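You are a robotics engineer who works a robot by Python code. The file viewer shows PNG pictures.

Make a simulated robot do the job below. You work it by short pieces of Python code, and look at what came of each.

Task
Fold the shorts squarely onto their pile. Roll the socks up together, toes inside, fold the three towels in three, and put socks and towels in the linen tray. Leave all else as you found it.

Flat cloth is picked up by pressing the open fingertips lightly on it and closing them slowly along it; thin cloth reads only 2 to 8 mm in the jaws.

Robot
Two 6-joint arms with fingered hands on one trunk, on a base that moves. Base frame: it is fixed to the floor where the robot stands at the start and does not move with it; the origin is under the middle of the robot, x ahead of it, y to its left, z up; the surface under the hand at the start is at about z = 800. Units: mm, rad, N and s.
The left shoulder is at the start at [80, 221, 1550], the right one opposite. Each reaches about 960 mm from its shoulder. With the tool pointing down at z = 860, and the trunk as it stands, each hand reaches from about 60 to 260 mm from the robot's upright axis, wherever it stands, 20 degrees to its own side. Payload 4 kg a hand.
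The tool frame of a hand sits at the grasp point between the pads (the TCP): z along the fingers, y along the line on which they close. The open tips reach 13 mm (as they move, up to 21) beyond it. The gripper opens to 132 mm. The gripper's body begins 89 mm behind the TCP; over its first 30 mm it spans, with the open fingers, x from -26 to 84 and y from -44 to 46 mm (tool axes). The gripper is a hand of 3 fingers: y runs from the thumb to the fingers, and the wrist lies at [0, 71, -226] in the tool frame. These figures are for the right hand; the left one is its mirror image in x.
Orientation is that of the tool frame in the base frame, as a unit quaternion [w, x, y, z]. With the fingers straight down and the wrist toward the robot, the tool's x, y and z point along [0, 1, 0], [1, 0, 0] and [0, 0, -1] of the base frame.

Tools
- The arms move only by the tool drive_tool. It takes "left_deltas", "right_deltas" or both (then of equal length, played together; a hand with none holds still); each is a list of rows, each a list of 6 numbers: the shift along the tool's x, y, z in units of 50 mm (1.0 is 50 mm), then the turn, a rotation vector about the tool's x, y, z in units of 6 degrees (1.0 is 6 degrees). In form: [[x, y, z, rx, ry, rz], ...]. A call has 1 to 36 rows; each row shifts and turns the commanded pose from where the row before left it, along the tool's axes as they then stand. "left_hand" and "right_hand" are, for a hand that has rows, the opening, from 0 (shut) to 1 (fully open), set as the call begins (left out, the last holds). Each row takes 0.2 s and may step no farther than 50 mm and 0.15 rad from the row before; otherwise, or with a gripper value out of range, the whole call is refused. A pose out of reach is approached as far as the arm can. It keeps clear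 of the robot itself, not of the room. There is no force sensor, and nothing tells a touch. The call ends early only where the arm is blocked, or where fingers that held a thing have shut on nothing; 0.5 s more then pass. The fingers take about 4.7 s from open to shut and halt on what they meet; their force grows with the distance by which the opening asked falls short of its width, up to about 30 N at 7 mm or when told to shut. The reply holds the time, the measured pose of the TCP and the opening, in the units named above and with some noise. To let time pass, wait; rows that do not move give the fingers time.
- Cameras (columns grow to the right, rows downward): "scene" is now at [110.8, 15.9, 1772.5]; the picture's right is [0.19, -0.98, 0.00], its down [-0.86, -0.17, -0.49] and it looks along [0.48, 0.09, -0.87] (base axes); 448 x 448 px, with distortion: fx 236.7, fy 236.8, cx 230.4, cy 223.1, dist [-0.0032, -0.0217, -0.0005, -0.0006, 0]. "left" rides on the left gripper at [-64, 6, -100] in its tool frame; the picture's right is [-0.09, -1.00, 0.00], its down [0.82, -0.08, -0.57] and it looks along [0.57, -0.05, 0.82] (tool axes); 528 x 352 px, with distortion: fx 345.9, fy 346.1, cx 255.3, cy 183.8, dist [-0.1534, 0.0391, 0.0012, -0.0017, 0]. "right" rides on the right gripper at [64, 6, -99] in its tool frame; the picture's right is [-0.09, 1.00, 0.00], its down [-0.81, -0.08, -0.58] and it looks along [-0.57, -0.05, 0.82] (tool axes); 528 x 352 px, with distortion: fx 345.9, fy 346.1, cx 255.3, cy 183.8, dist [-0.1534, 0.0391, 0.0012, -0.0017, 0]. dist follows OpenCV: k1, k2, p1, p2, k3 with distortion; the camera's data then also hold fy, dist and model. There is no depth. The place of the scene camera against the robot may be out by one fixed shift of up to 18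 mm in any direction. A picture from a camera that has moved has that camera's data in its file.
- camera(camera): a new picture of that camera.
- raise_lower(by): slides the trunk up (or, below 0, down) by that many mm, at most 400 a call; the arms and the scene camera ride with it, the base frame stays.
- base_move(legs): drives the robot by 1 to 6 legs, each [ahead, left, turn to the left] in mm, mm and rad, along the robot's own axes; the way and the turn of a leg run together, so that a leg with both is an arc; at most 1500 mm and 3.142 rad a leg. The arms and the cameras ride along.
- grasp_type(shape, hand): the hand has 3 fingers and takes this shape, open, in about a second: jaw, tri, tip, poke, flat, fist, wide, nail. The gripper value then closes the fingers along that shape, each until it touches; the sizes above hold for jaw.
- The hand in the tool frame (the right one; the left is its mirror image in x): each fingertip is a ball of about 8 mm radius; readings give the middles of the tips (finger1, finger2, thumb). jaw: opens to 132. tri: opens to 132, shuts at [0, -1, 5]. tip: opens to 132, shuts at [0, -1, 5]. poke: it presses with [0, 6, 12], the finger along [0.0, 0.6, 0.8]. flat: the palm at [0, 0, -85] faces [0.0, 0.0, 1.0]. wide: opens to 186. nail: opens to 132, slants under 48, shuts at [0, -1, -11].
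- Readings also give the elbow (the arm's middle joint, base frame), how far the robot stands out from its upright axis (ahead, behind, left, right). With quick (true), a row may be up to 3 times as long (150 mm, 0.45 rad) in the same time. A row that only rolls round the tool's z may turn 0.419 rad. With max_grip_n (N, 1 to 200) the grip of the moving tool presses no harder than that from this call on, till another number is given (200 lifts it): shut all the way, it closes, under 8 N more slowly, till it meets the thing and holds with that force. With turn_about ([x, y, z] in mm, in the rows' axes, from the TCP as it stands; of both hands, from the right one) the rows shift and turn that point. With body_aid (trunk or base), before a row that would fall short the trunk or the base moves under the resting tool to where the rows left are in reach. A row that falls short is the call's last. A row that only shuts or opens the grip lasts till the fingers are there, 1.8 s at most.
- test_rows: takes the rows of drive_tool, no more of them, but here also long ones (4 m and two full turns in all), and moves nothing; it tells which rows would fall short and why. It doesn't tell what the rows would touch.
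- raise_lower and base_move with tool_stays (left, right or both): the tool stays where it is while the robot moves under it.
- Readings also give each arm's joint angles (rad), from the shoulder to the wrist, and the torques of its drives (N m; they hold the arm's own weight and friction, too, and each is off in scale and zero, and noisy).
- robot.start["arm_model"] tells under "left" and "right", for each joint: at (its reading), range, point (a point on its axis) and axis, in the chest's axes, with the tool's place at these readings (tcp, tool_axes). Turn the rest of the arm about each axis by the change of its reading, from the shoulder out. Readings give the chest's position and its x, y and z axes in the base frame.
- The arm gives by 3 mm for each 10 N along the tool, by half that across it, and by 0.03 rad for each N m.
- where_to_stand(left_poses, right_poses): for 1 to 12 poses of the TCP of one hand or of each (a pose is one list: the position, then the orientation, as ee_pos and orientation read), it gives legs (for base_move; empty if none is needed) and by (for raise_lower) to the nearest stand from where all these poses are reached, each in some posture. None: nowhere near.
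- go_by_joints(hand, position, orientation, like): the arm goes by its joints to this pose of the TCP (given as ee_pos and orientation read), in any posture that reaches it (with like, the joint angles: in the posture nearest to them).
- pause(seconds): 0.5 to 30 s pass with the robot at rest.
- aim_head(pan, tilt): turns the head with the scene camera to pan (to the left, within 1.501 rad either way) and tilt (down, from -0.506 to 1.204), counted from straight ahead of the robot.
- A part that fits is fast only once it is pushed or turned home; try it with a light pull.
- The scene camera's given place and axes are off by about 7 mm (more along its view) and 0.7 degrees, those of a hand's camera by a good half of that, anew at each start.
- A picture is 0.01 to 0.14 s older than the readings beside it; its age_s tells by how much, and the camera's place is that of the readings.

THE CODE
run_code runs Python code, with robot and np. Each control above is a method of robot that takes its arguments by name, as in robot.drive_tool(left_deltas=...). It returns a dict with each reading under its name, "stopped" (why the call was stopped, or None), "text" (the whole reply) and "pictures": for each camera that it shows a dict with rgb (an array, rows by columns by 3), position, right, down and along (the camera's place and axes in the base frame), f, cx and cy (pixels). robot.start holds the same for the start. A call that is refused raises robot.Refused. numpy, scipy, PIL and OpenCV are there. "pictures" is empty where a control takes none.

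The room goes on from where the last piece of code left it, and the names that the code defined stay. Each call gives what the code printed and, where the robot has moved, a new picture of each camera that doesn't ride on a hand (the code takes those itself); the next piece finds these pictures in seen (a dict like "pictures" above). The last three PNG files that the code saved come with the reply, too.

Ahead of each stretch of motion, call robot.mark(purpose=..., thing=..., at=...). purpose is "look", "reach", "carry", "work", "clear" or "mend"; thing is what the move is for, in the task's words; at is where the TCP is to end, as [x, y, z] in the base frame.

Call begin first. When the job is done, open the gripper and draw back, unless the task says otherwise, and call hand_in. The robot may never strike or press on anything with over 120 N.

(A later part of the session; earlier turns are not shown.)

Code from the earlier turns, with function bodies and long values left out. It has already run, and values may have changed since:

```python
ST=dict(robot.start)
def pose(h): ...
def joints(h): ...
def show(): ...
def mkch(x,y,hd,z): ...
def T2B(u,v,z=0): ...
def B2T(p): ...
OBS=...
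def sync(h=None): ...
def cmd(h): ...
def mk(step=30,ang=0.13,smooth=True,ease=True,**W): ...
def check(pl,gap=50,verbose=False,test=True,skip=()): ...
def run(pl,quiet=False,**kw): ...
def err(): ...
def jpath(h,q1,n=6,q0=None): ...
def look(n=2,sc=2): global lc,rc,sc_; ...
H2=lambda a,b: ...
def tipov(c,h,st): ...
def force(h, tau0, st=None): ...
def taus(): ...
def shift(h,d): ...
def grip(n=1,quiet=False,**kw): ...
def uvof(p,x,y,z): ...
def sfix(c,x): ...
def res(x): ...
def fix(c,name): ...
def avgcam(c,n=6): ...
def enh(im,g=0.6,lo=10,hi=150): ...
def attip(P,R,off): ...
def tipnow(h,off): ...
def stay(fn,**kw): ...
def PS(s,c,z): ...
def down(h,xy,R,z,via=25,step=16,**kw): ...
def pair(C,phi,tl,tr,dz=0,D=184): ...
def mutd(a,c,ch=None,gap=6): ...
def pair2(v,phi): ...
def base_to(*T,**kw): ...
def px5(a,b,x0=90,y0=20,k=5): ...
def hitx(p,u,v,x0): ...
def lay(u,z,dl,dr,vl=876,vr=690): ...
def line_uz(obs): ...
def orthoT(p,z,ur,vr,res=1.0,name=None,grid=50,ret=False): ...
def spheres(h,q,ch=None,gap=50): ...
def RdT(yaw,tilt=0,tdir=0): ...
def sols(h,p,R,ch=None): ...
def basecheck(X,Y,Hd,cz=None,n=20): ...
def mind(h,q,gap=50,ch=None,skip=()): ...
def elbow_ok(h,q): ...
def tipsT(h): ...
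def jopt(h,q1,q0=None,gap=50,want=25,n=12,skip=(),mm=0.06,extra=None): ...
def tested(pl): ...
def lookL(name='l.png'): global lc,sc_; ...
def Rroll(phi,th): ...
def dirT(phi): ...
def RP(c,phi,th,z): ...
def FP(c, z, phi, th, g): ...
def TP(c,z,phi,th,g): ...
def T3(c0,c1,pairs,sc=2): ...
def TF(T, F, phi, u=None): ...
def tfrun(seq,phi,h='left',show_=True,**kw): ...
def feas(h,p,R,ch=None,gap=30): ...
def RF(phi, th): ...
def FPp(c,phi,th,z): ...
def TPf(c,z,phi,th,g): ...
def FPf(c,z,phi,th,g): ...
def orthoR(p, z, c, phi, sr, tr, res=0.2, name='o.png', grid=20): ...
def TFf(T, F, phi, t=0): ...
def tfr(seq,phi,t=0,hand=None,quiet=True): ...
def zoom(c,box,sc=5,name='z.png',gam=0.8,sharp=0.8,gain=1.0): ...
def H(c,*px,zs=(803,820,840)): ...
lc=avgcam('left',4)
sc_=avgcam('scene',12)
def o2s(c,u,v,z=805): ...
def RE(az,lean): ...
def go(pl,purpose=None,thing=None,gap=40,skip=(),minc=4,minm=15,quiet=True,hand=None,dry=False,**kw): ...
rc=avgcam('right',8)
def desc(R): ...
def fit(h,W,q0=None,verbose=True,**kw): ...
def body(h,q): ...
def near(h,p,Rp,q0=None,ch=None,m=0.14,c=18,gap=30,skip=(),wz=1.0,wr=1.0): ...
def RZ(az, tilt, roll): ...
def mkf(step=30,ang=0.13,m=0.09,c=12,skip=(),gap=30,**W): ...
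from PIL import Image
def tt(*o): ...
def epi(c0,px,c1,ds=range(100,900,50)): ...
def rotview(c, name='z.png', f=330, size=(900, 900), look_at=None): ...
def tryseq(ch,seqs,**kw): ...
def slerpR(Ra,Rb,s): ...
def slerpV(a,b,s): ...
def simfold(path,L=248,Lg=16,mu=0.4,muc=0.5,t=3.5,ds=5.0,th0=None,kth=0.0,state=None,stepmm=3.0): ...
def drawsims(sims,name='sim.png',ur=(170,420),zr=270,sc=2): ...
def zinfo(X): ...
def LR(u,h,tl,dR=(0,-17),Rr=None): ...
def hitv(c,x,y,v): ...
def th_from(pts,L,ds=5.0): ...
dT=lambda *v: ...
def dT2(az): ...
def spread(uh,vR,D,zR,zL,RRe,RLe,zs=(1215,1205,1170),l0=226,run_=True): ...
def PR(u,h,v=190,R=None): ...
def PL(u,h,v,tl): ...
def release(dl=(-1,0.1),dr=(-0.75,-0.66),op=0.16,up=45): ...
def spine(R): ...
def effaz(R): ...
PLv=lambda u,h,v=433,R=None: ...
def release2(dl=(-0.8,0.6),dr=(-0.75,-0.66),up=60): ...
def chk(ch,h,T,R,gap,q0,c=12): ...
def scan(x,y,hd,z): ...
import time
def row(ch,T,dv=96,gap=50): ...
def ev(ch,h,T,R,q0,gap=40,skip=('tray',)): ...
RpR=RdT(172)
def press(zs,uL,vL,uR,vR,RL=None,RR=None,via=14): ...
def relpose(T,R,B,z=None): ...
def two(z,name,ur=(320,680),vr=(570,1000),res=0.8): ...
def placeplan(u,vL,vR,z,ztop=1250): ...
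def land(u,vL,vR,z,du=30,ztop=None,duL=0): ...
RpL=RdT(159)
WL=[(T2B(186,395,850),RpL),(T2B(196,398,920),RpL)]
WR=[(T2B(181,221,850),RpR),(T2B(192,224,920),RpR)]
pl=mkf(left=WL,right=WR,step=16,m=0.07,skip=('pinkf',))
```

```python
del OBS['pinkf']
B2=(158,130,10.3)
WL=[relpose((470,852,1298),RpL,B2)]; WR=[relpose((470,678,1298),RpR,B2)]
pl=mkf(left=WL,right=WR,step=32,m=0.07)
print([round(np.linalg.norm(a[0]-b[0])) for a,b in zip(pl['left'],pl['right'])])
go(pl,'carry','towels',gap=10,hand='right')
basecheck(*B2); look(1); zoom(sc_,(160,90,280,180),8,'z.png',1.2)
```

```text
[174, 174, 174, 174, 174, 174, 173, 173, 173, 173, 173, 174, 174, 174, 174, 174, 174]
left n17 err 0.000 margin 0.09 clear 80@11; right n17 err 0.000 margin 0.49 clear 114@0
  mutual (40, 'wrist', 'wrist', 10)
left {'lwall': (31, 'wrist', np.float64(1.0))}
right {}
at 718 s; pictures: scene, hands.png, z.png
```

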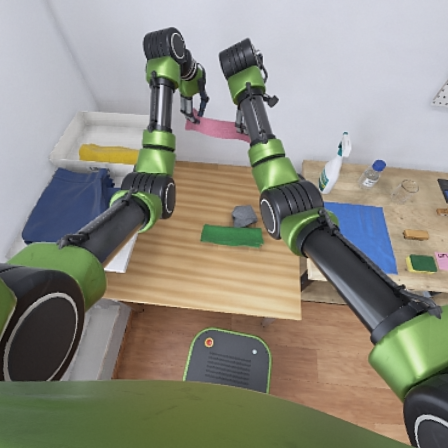

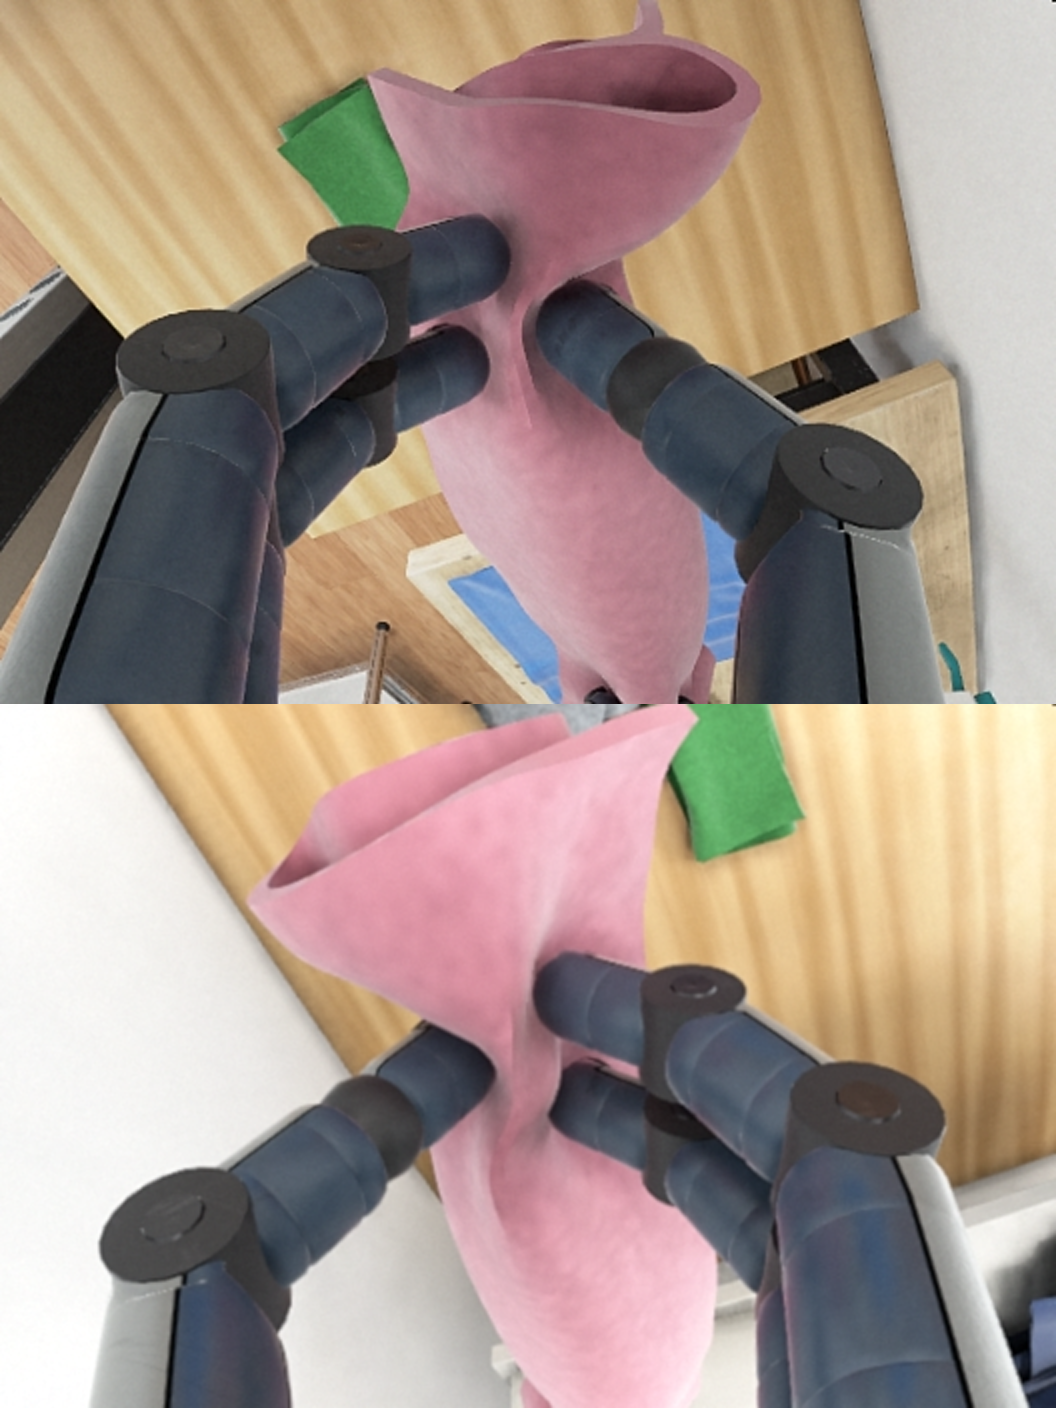

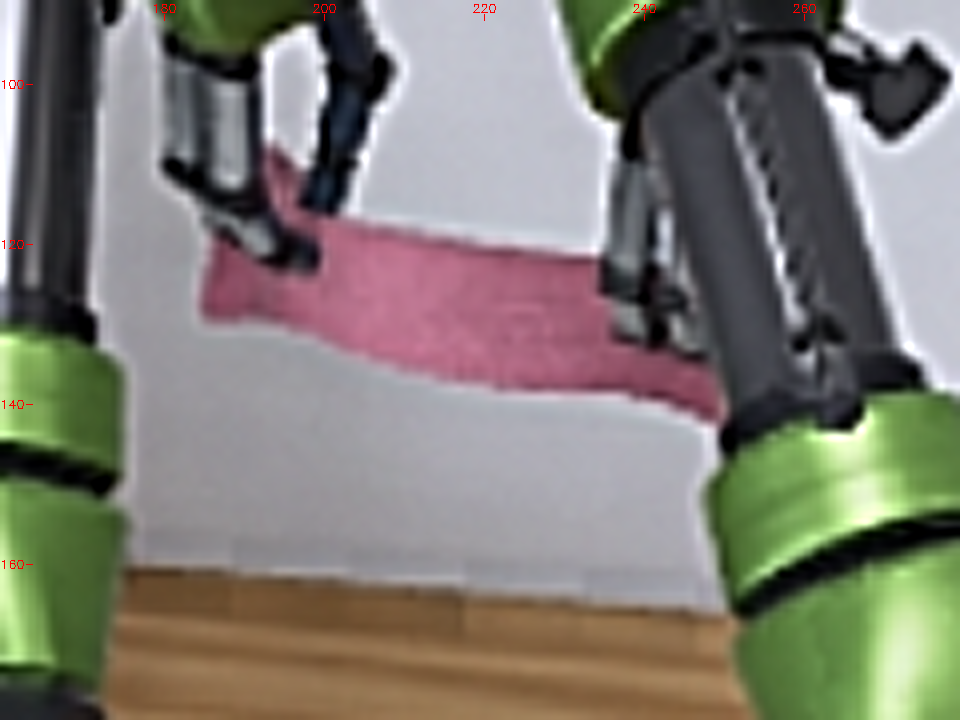

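```python
robot.mark(purpose='carry',thing='towels',at=[float(x) for x in T2B(452,686,1188)])
r=base_to(B2); show(); print(B2T(pose('left')[0]),B2T(pose('right')[0])); look(1)
orthoT(lc,1200,(320,680),(570,1000),0.6,'o.png'); orthoT(rc,1200,(320,680),(570,1000),0.6,'o2.png')
```

```text
t 720.6 stopped None base [158.1, 136.2, 0.177] chest [164.9, 134.5, 1583.1]
left [860.8, 495.5, 1298.9] gap 4.1 q [ 0.08  0.84  1.34  0.35 -1.56  2.69] tau [ 0.76 23.29  7.66  0.23  0.52 -0.06]
right [870.9, 327.8, 1297.1] gap 9.2 q [-0.49  0.99  1.04 -0.46 -1.48 -2.48] tau [-0.46 26.19  7.79 -0.52  0.42  0.43]
[ 472.97  847.02 1298.9 ] [ 471.94  679.02 1297.1 ]
at 721 s; pictures: scene, hands.png, o.png, o2.png
```

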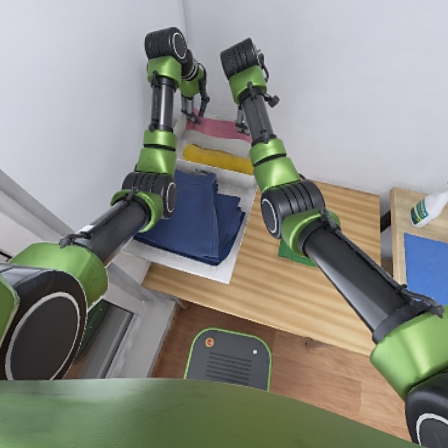

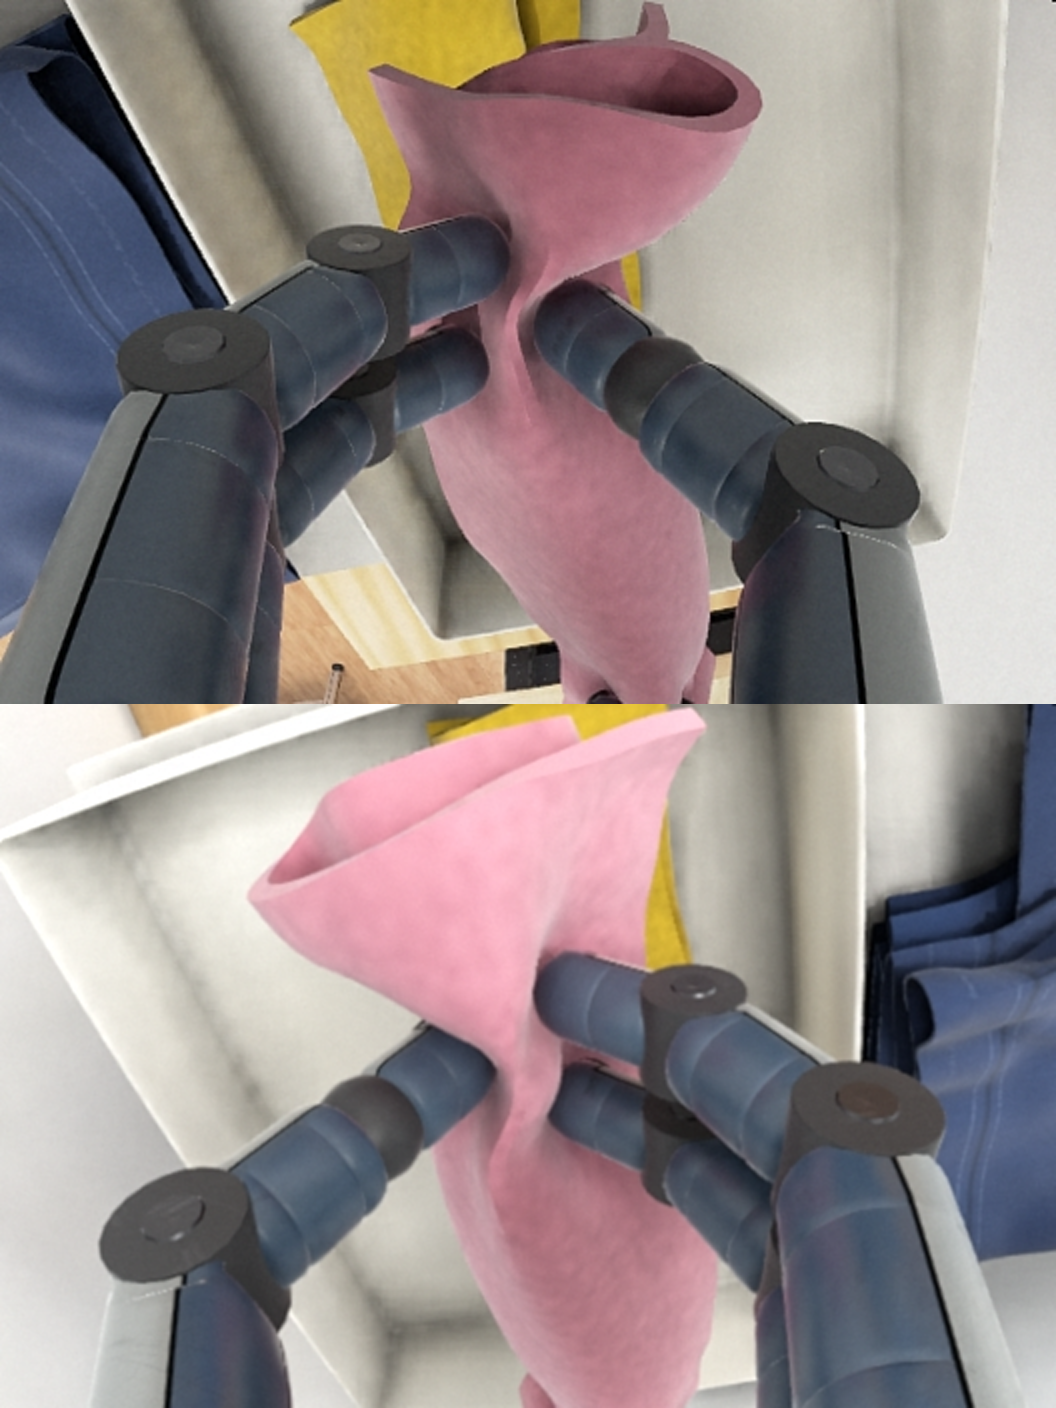

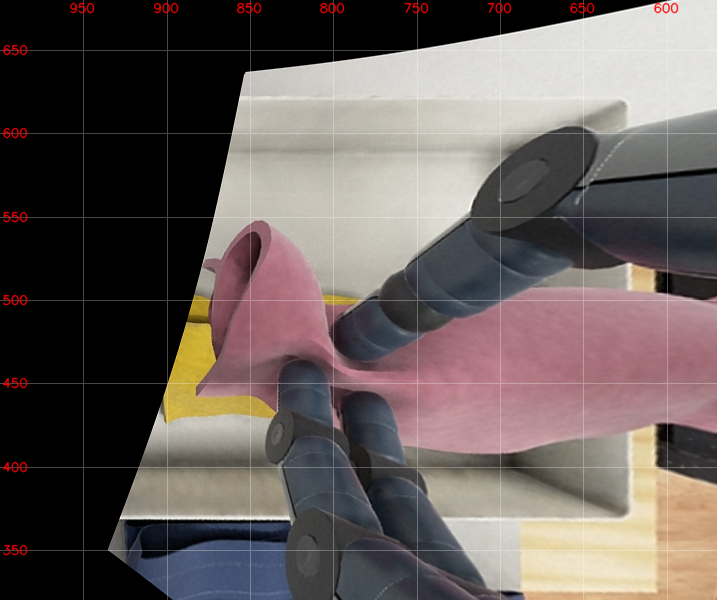

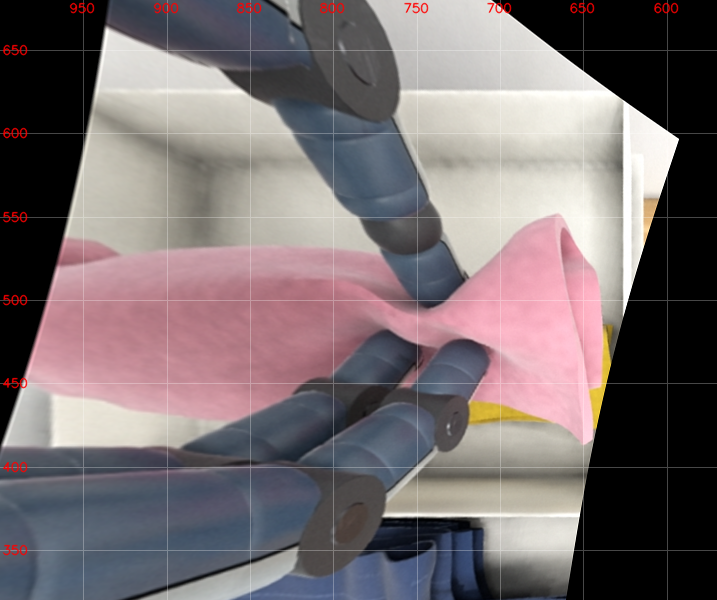

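```python
pl=land(452,862,688,1188,du=28,ztop=1250,duL=0)
go(pl,'carry','towels',gap=12,skip=('tray','shelf','stack'),hand='right')
look(1)
```

```text
left n12 err 0.000 margin 0.33 clear 17@4; right n12 err 0.000 margin 0.52 clear 35@11
  mutual (41, 'wrist', 'wrist', 0)
at 724 s; pictures: scene, hands.png
```

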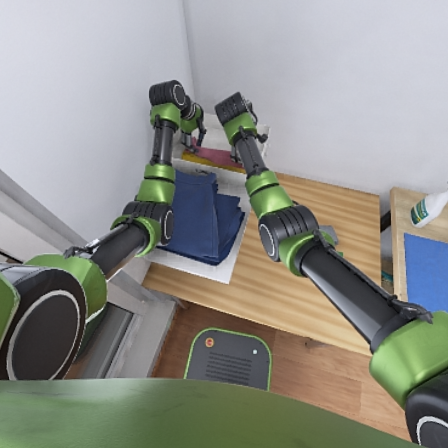

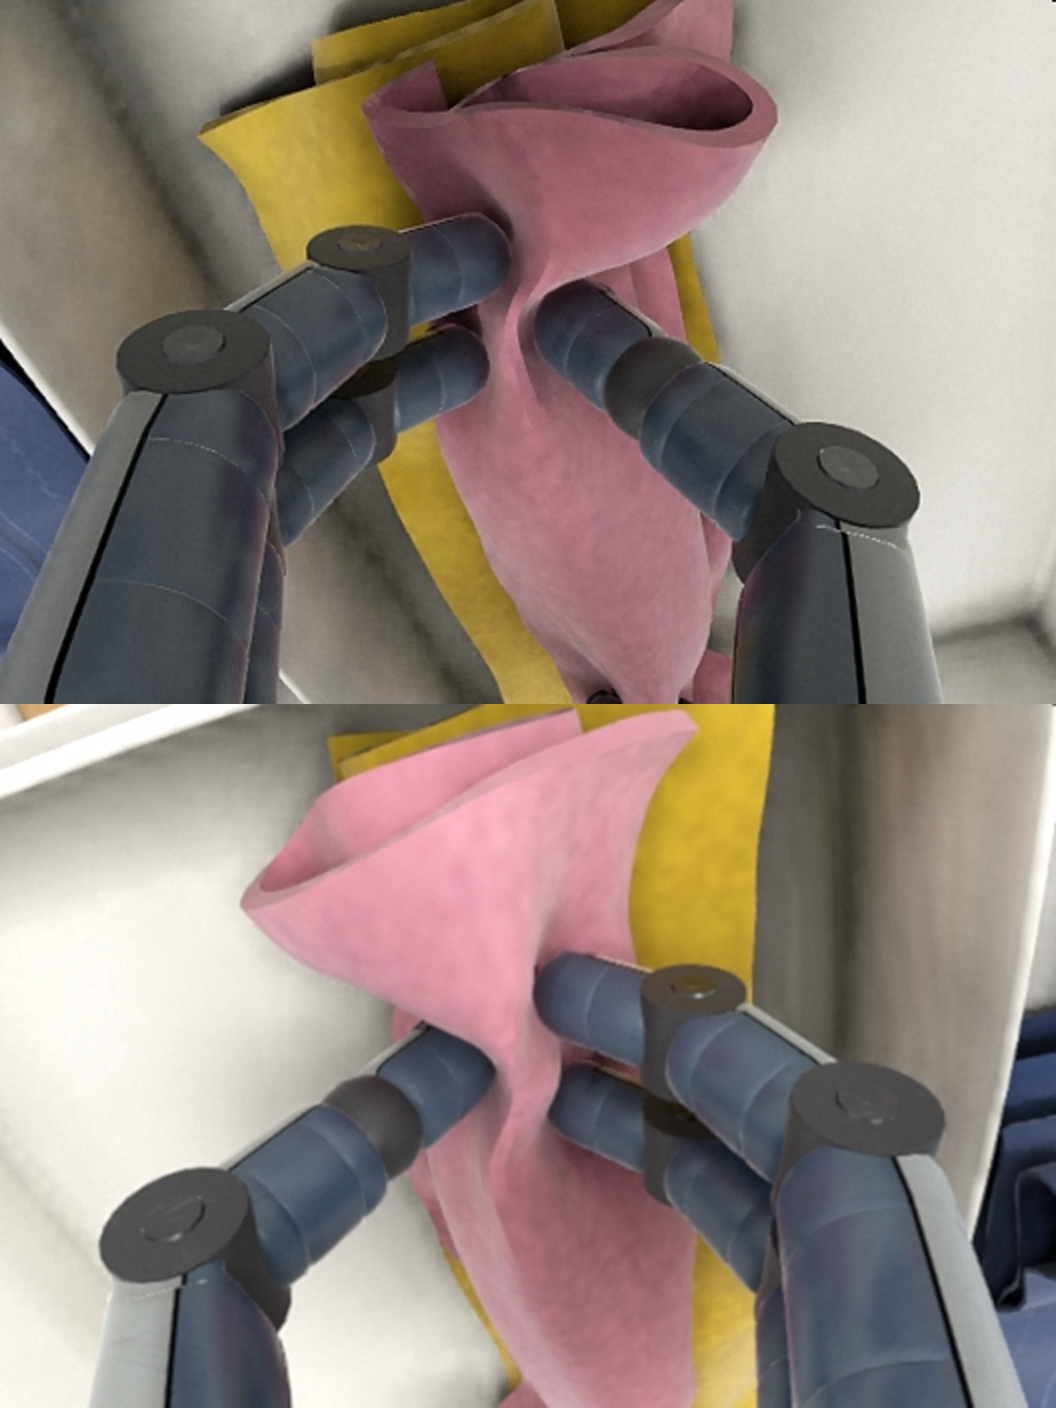

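```python
H(lc,(100,66),(215,290),(252,345),zs=(1150,)); H(rc,(385,20),(377,140),zs=(1150,))
WL=[(T2B(452,862,1201),RpL),(T2B(441,862,1201),RpL)]; WR=[(T2B(452,688,1200),RpR),(T2B(441,688,1198),RpR)]
pl=mkf(left=WL,right=WR,step=8,m=0.07,c=8,skip=('tray','shelf','stack'))
go(pl,'carry','towels',gap=12,skip=('tray','shelf','stack'),hand='right')
look(1)
```

```text
(100, 66) [[397.0, 900.0, 1150.0]]
(215, 290) [[394.0, 751.0, 1150.0]]
(252, 345) [[398.0, 678.0, 1150.0]]
(385, 20) [[394.0, 655.0, 1150.0]]
(377, 140) [[400.0, 706.0, 1150.0]]
left n5 err 0.000 margin 0.38 clear 17@4; right n5 err 0.000 margin 0.60 clear 35@4
  mutual (43, 'wrist', 'wrist', 3)
at 726 s; pictures: scene, hands.png
```

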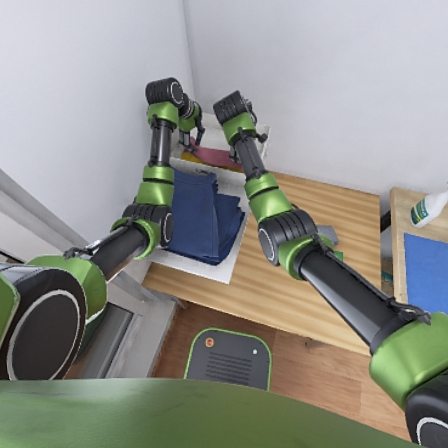

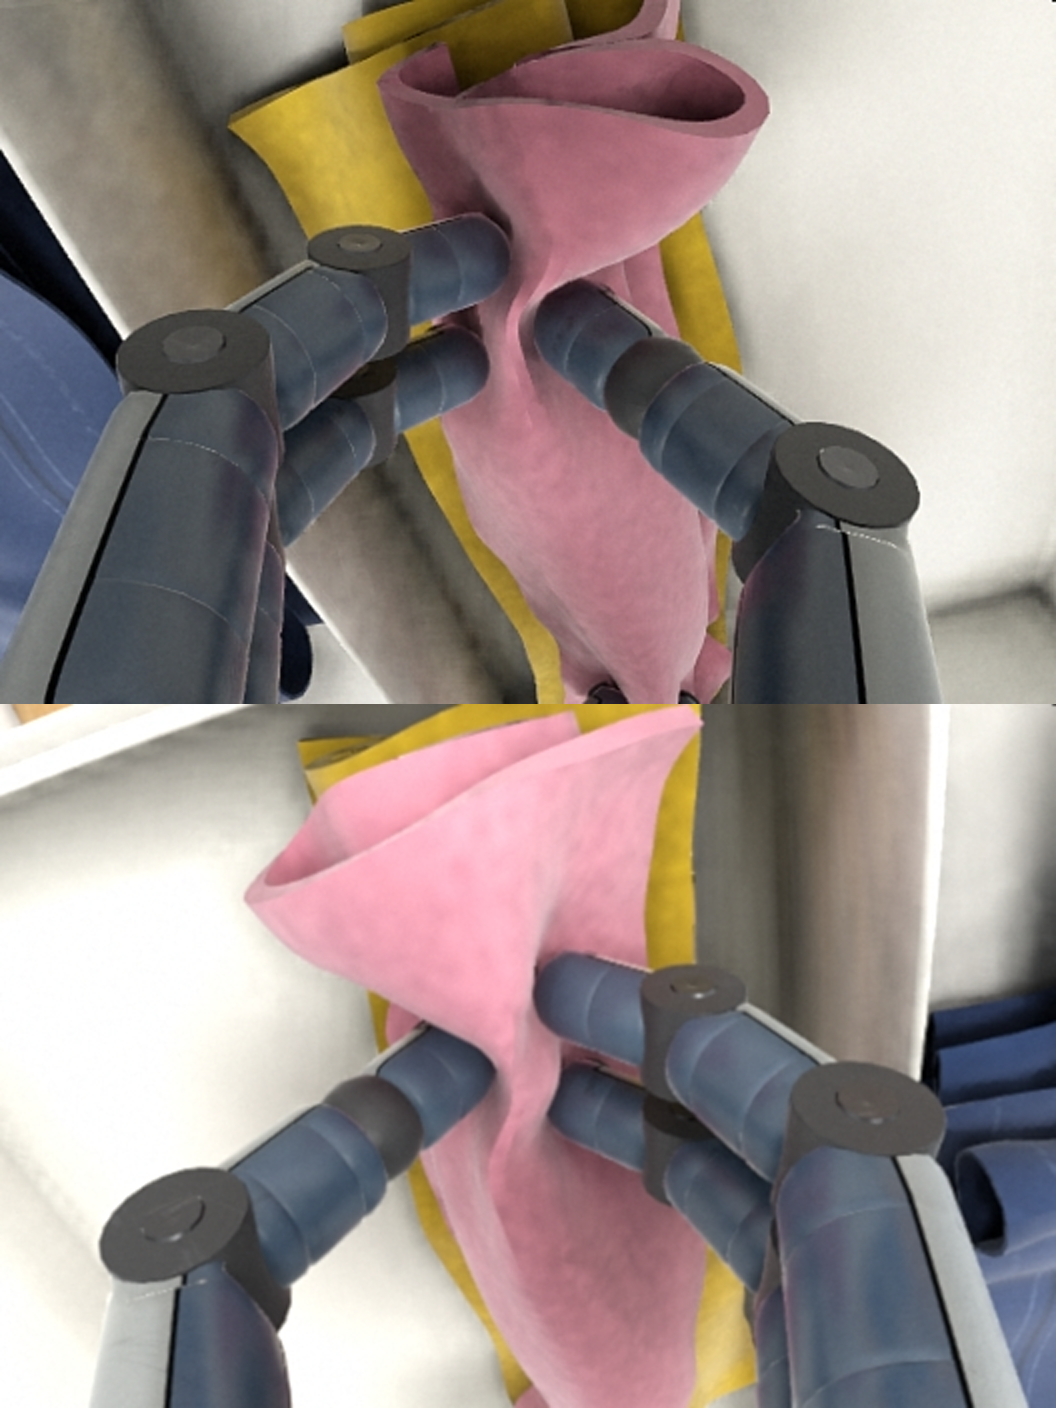

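```python
WL=[(T2B(445,860,1230),RpL),(T2B(478,854,1262),RpL)]; WR=[(T2B(445,687,1230),RpR),(T2B(478,680,1262),RpR)]
pl=mkf(left=WL,right=WR,step=16,m=0.07,c=8,skip=('tray','shelf','stack'))
go(pl,'carry','towels',gap=12,skip=('tray','shelf','stack'),hand='right')
look(1)
x,y,hd=ST['robot x, y, heading']
for d in (80,95,110):
    B3=(x+d*np.cos(np.radians(3.8)),y+d*np.sin(np.radians(3.8)),np.degrees(hd)); ch=mkch(B3[0]+6,B3[1],B3[2],1583)
    print(d,[ev(ch,'left',(u,860,z),RpL,joints('left'),skip=('tray','shelf','stack')) for u,z in ((575,1190),(545,1170),(500,1250))],[ev(ch,'right',(u,688,z),RpR,joints('right'),skip=('tray','shelf','stack')) for u,z in ((575,1190),(545,1170))])
```

```text
left n6 err 0.000 margin 0.34 clear 17@0; right n6 err 0.000 margin 0.54 clear 42@0
  mutual (41, 'wrist', 'wrist', 3)
80 [(0, 0.42, 7, np.float64(1.06)), (0, 0.42, 19, np.float64(1.2)), (0, 0.33, 19, np.float64(1.52))] [(0, 0.64, 5, np.float64(0.67)), (0, 0.65, 17, np.float64(0.86))]
95 [(0, 0.41, 7, np.float64(1.15)), (0, 0.41, 19, np.float64(1.28)), (0, 0.33, 19, np.float64(1.58))] [(0, 0.64, 5, np.float64(0.8)), (0, 0.64, 17, np.float64(0.96))]
110 [(0, 0.4, 7, np.float64(1.23)), (0, 0.4, 18, np.float64(1.36)), (0, 0.32, 14, np.float64(1.65))] [(0, 0.62, 5, np.float64(0.91)), (0, 0.63, 17, np.float64(1.04))]
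at 728 s; pictures: scene, hands.png
```

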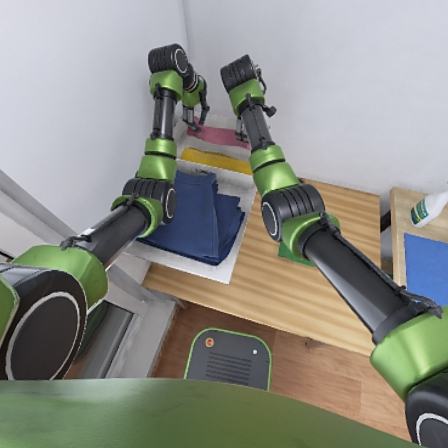

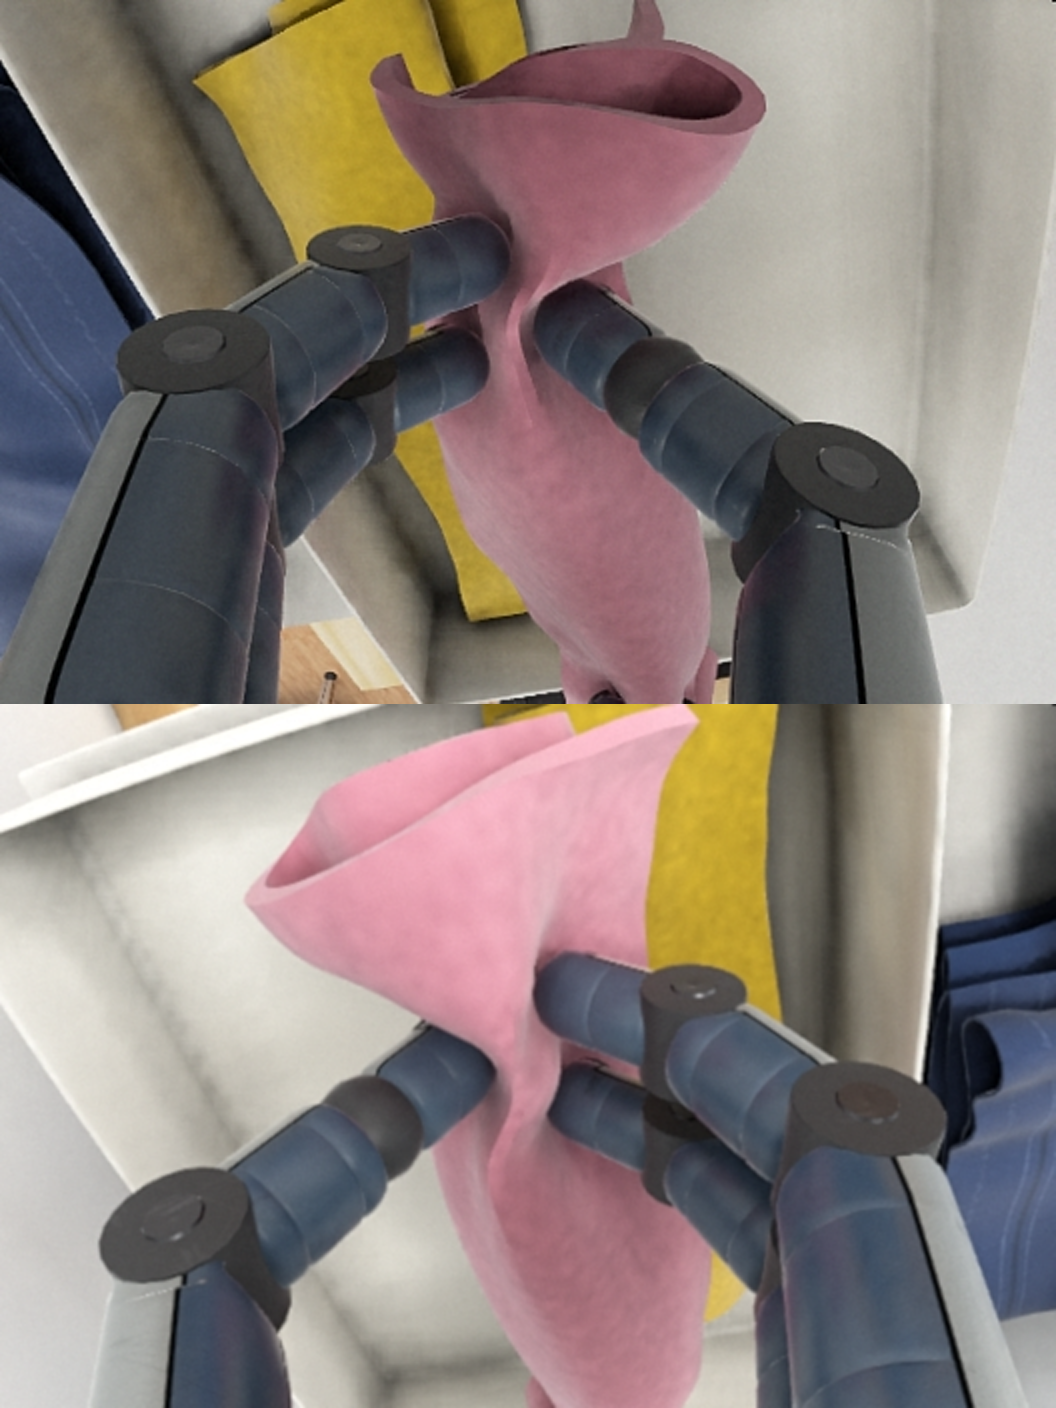

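```python
d=82; B3=(x+d*np.cos(np.radians(3.8)),y+d*np.sin(np.radians(3.8)),np.degrees(hd)); basecheck(*B3)
robot.mark(purpose='carry',thing='towels',at=[float(v) for v in T2B(548,688,1172)])
r=base_to(B3); show(); print(B2T(pose('left')[0]),B2T(pose('right')[0])); look(1)
orthoT(lc,1200,(320,680),(570,1000),0.6,'o.png'); orthoT(rc,1145,(320,680),(570,1000),0.6,'o2.png')
```

```text
left {'tray': (51, 'tip', np.float64(0.0)), 'lwall': (23, 'wrist', np.float64(1.0))}
right {'tray': (50, 'tip', np.float64(1.0)), 'trR': (67, 'tip', np.float64(0.0))}
t 729.9 stopped None base [238.1, 138.8, 0.169] chest [243.5, 141.0, 1583.2]
left [941.9, 506.4, 1264.9] gap 3.7 q [ 0.08  0.8   1.3   0.35 -1.49  2.66] tau [-0.25 23.7   7.95  0.16  0.61 -0.06]
right [953.6, 338.2, 1263.3] gap 9.2 q [-0.49  0.96  0.98 -0.46 -1.4  -2.45] tau [ 1.91 26.26  8.12 -0.44  0.36  0.43]
[ 554.62  852.52 1264.9 ] [ 555.15  683.91 1263.3 ]
at 730 s; pictures: scene, hands.png, o.png, o2.png
```

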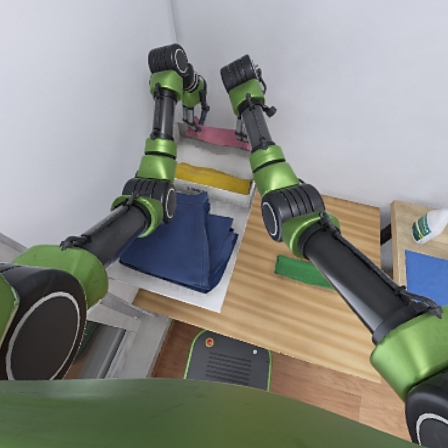

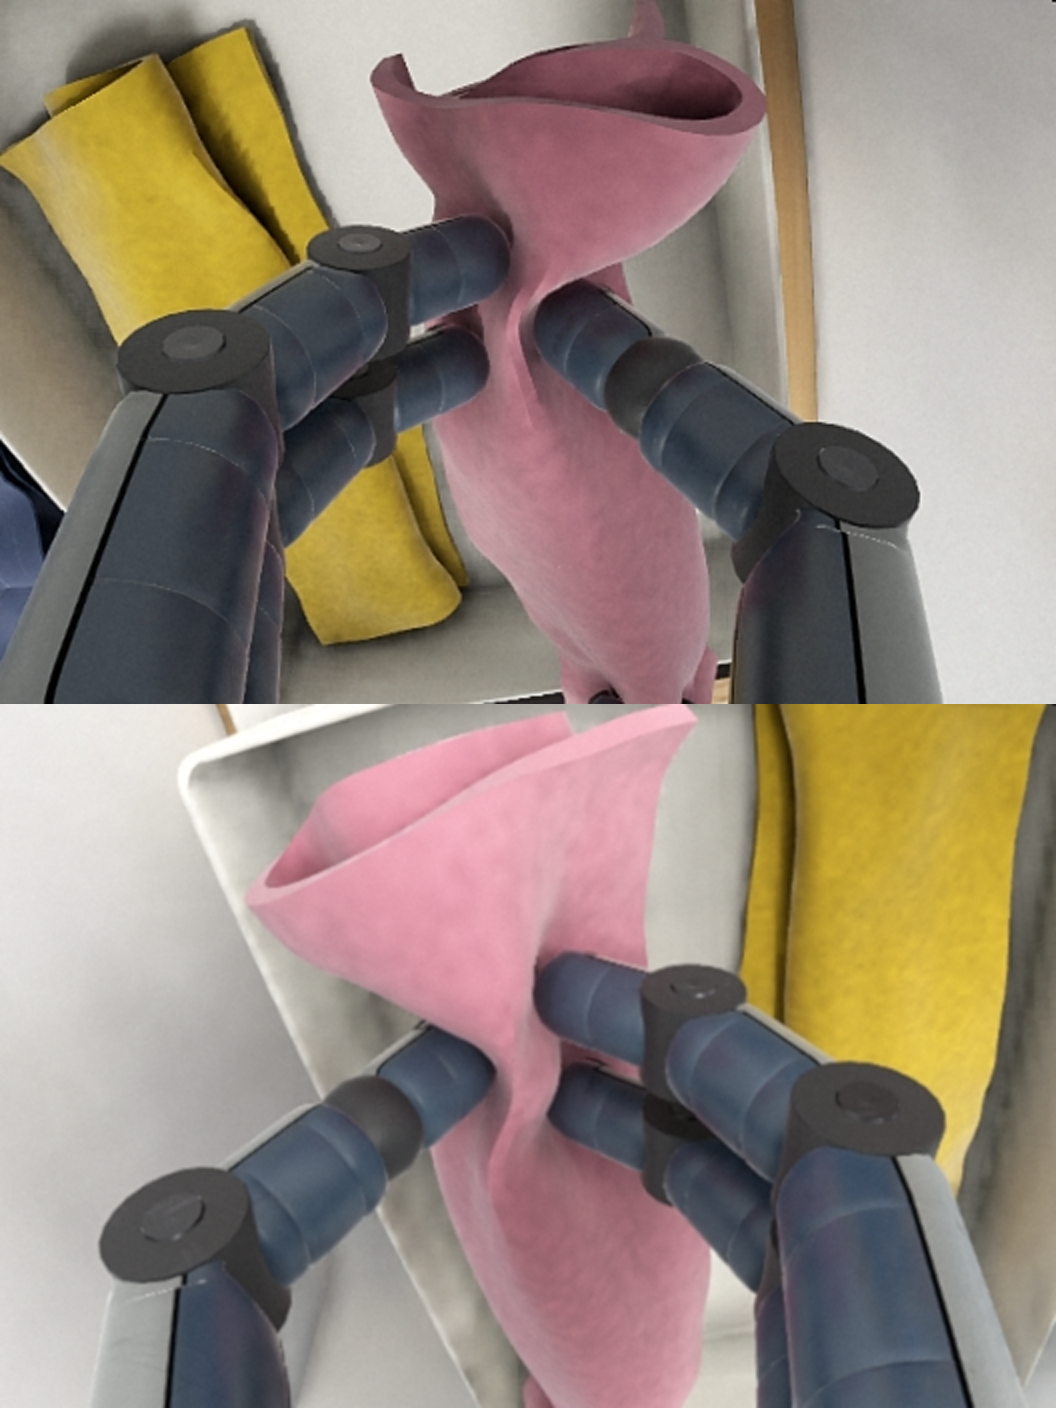

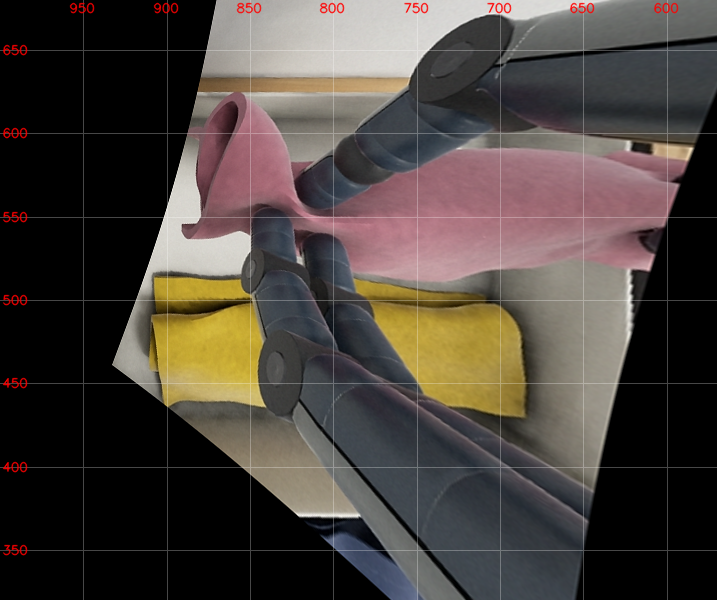

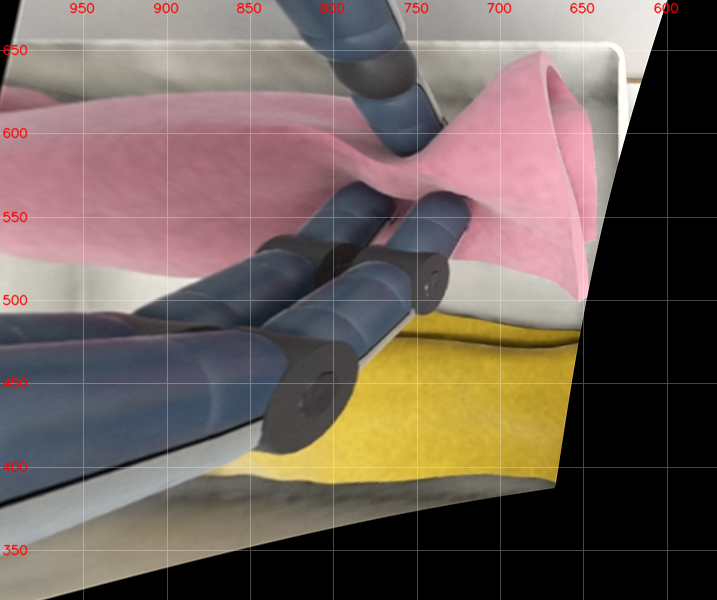

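```python
OBS['stack']=((395,630,1130),(495,905,1165))
P=[(566,1225),(570,1195),(568,1180),(551,1174)]
WL=[(T2B(a-2,861,b),RpL) for a,b in P]; WR=[(T2B(a,688,b),RpR) for a,b in P]
pl=mkf(left=WL,right=WR,step=13,m=0.07,c=6,gap=12,skip=('tray','shelf'))
go(pl,'carry','towels',gap=12,skip=('tray','shelf'),hand='right')
look(1); zoom(sc_,(165,110,275,200),9,'z.png',1.0)
```

```text
left n10 err 0.000 margin 0.35 clear 12@7; right n10 err 0.000 margin 0.55 clear 10@7
  mutual (41, 'wrist', 'wrist', 0)
at 733 s; pictures: scene, hands.png, z.png
```

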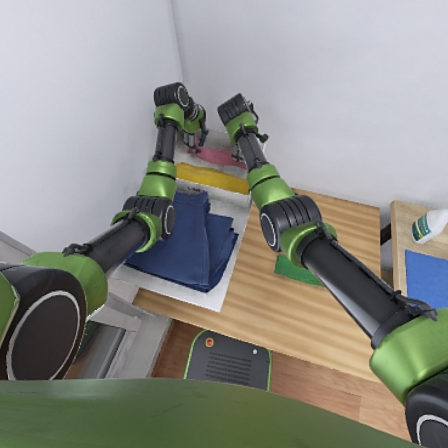

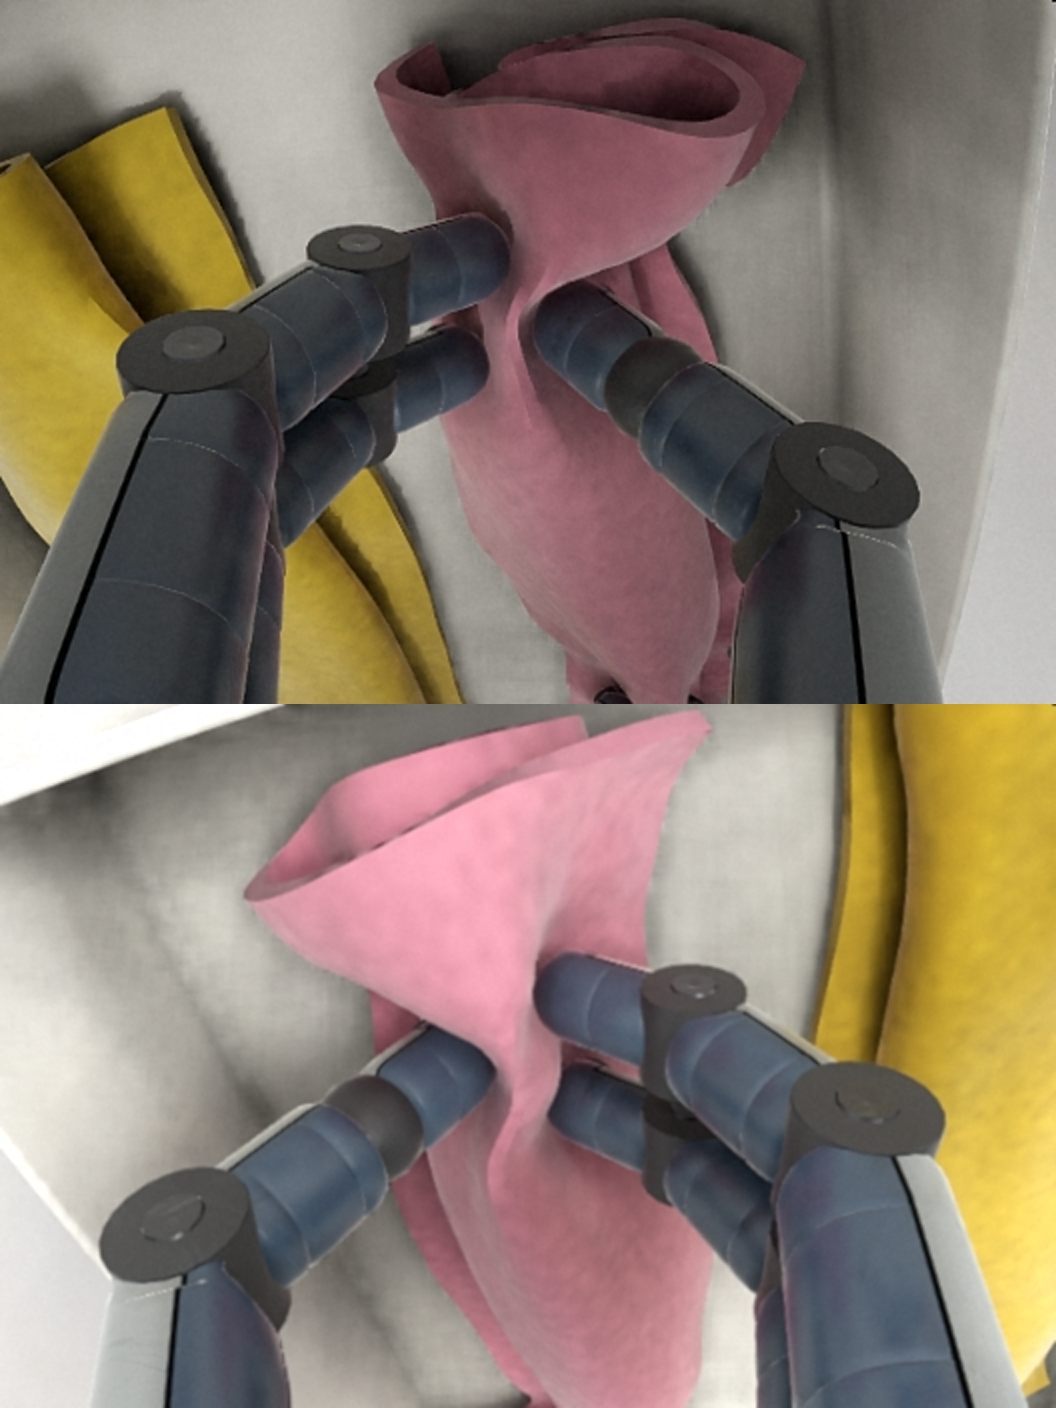

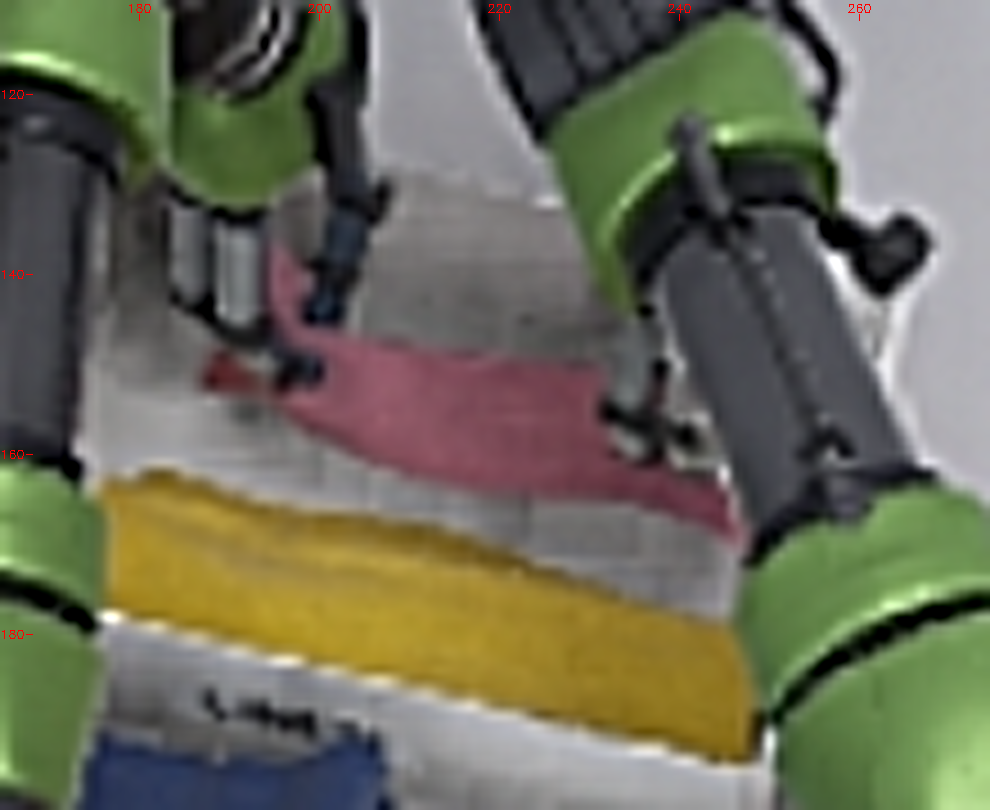

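```python
P=[(561,1171)]
WL=[(T2B(a-2,861,b),RpL) for a,b in P]; WR=[(T2B(a,688,b),RpR) for a,b in P]
pl=mkf(left=WL,right=WR,step=5,m=0.07,c=6,gap=12,skip=('tray','shelf'))
go(pl,'carry','towels',gap=12,skip=('tray','shelf'),hand='right')
look(1); lcP,rcP=lc,rc
Image.fromarray(np.vstack([lcP['rgb'],rcP['rgb']])).save('p.png')
P=[(559,1171),(556,1171),(553,1171),(551,1172),(550,1174),(549,1180),(549,1195),(549,1215),(549,1235)]
pl={'left':[(T2B(a-2,861,b),RpL) for a,b in P],'right':[(T2B(a,688,b),RpR) for a,b in P]}
go(pl,'clear','towels',gap=44,skip=('tray','shelf'),hand='right',left_hand=0.34,right_hand=0.34)
time.sleep(0.5); look(2)
orthoT(lc,1148,(440,640),(600,960),0.4,'o.png')
```

```text
left n4 err 0.000 margin 0.42 clear 11@3; right n4 err 0.000 margin 0.65 clear 8@3
  mutual (43, 'wrist', 'wrist', 3)
left n9 err 0.000 margin 0.37 clear 8@0; right n9 err 0.000 margin 0.58 clear 5@0
  mutual (41, 'wrist', 'wrist', 8)
at 736 s; pictures: scene, p.png, hands.png, o.png
```

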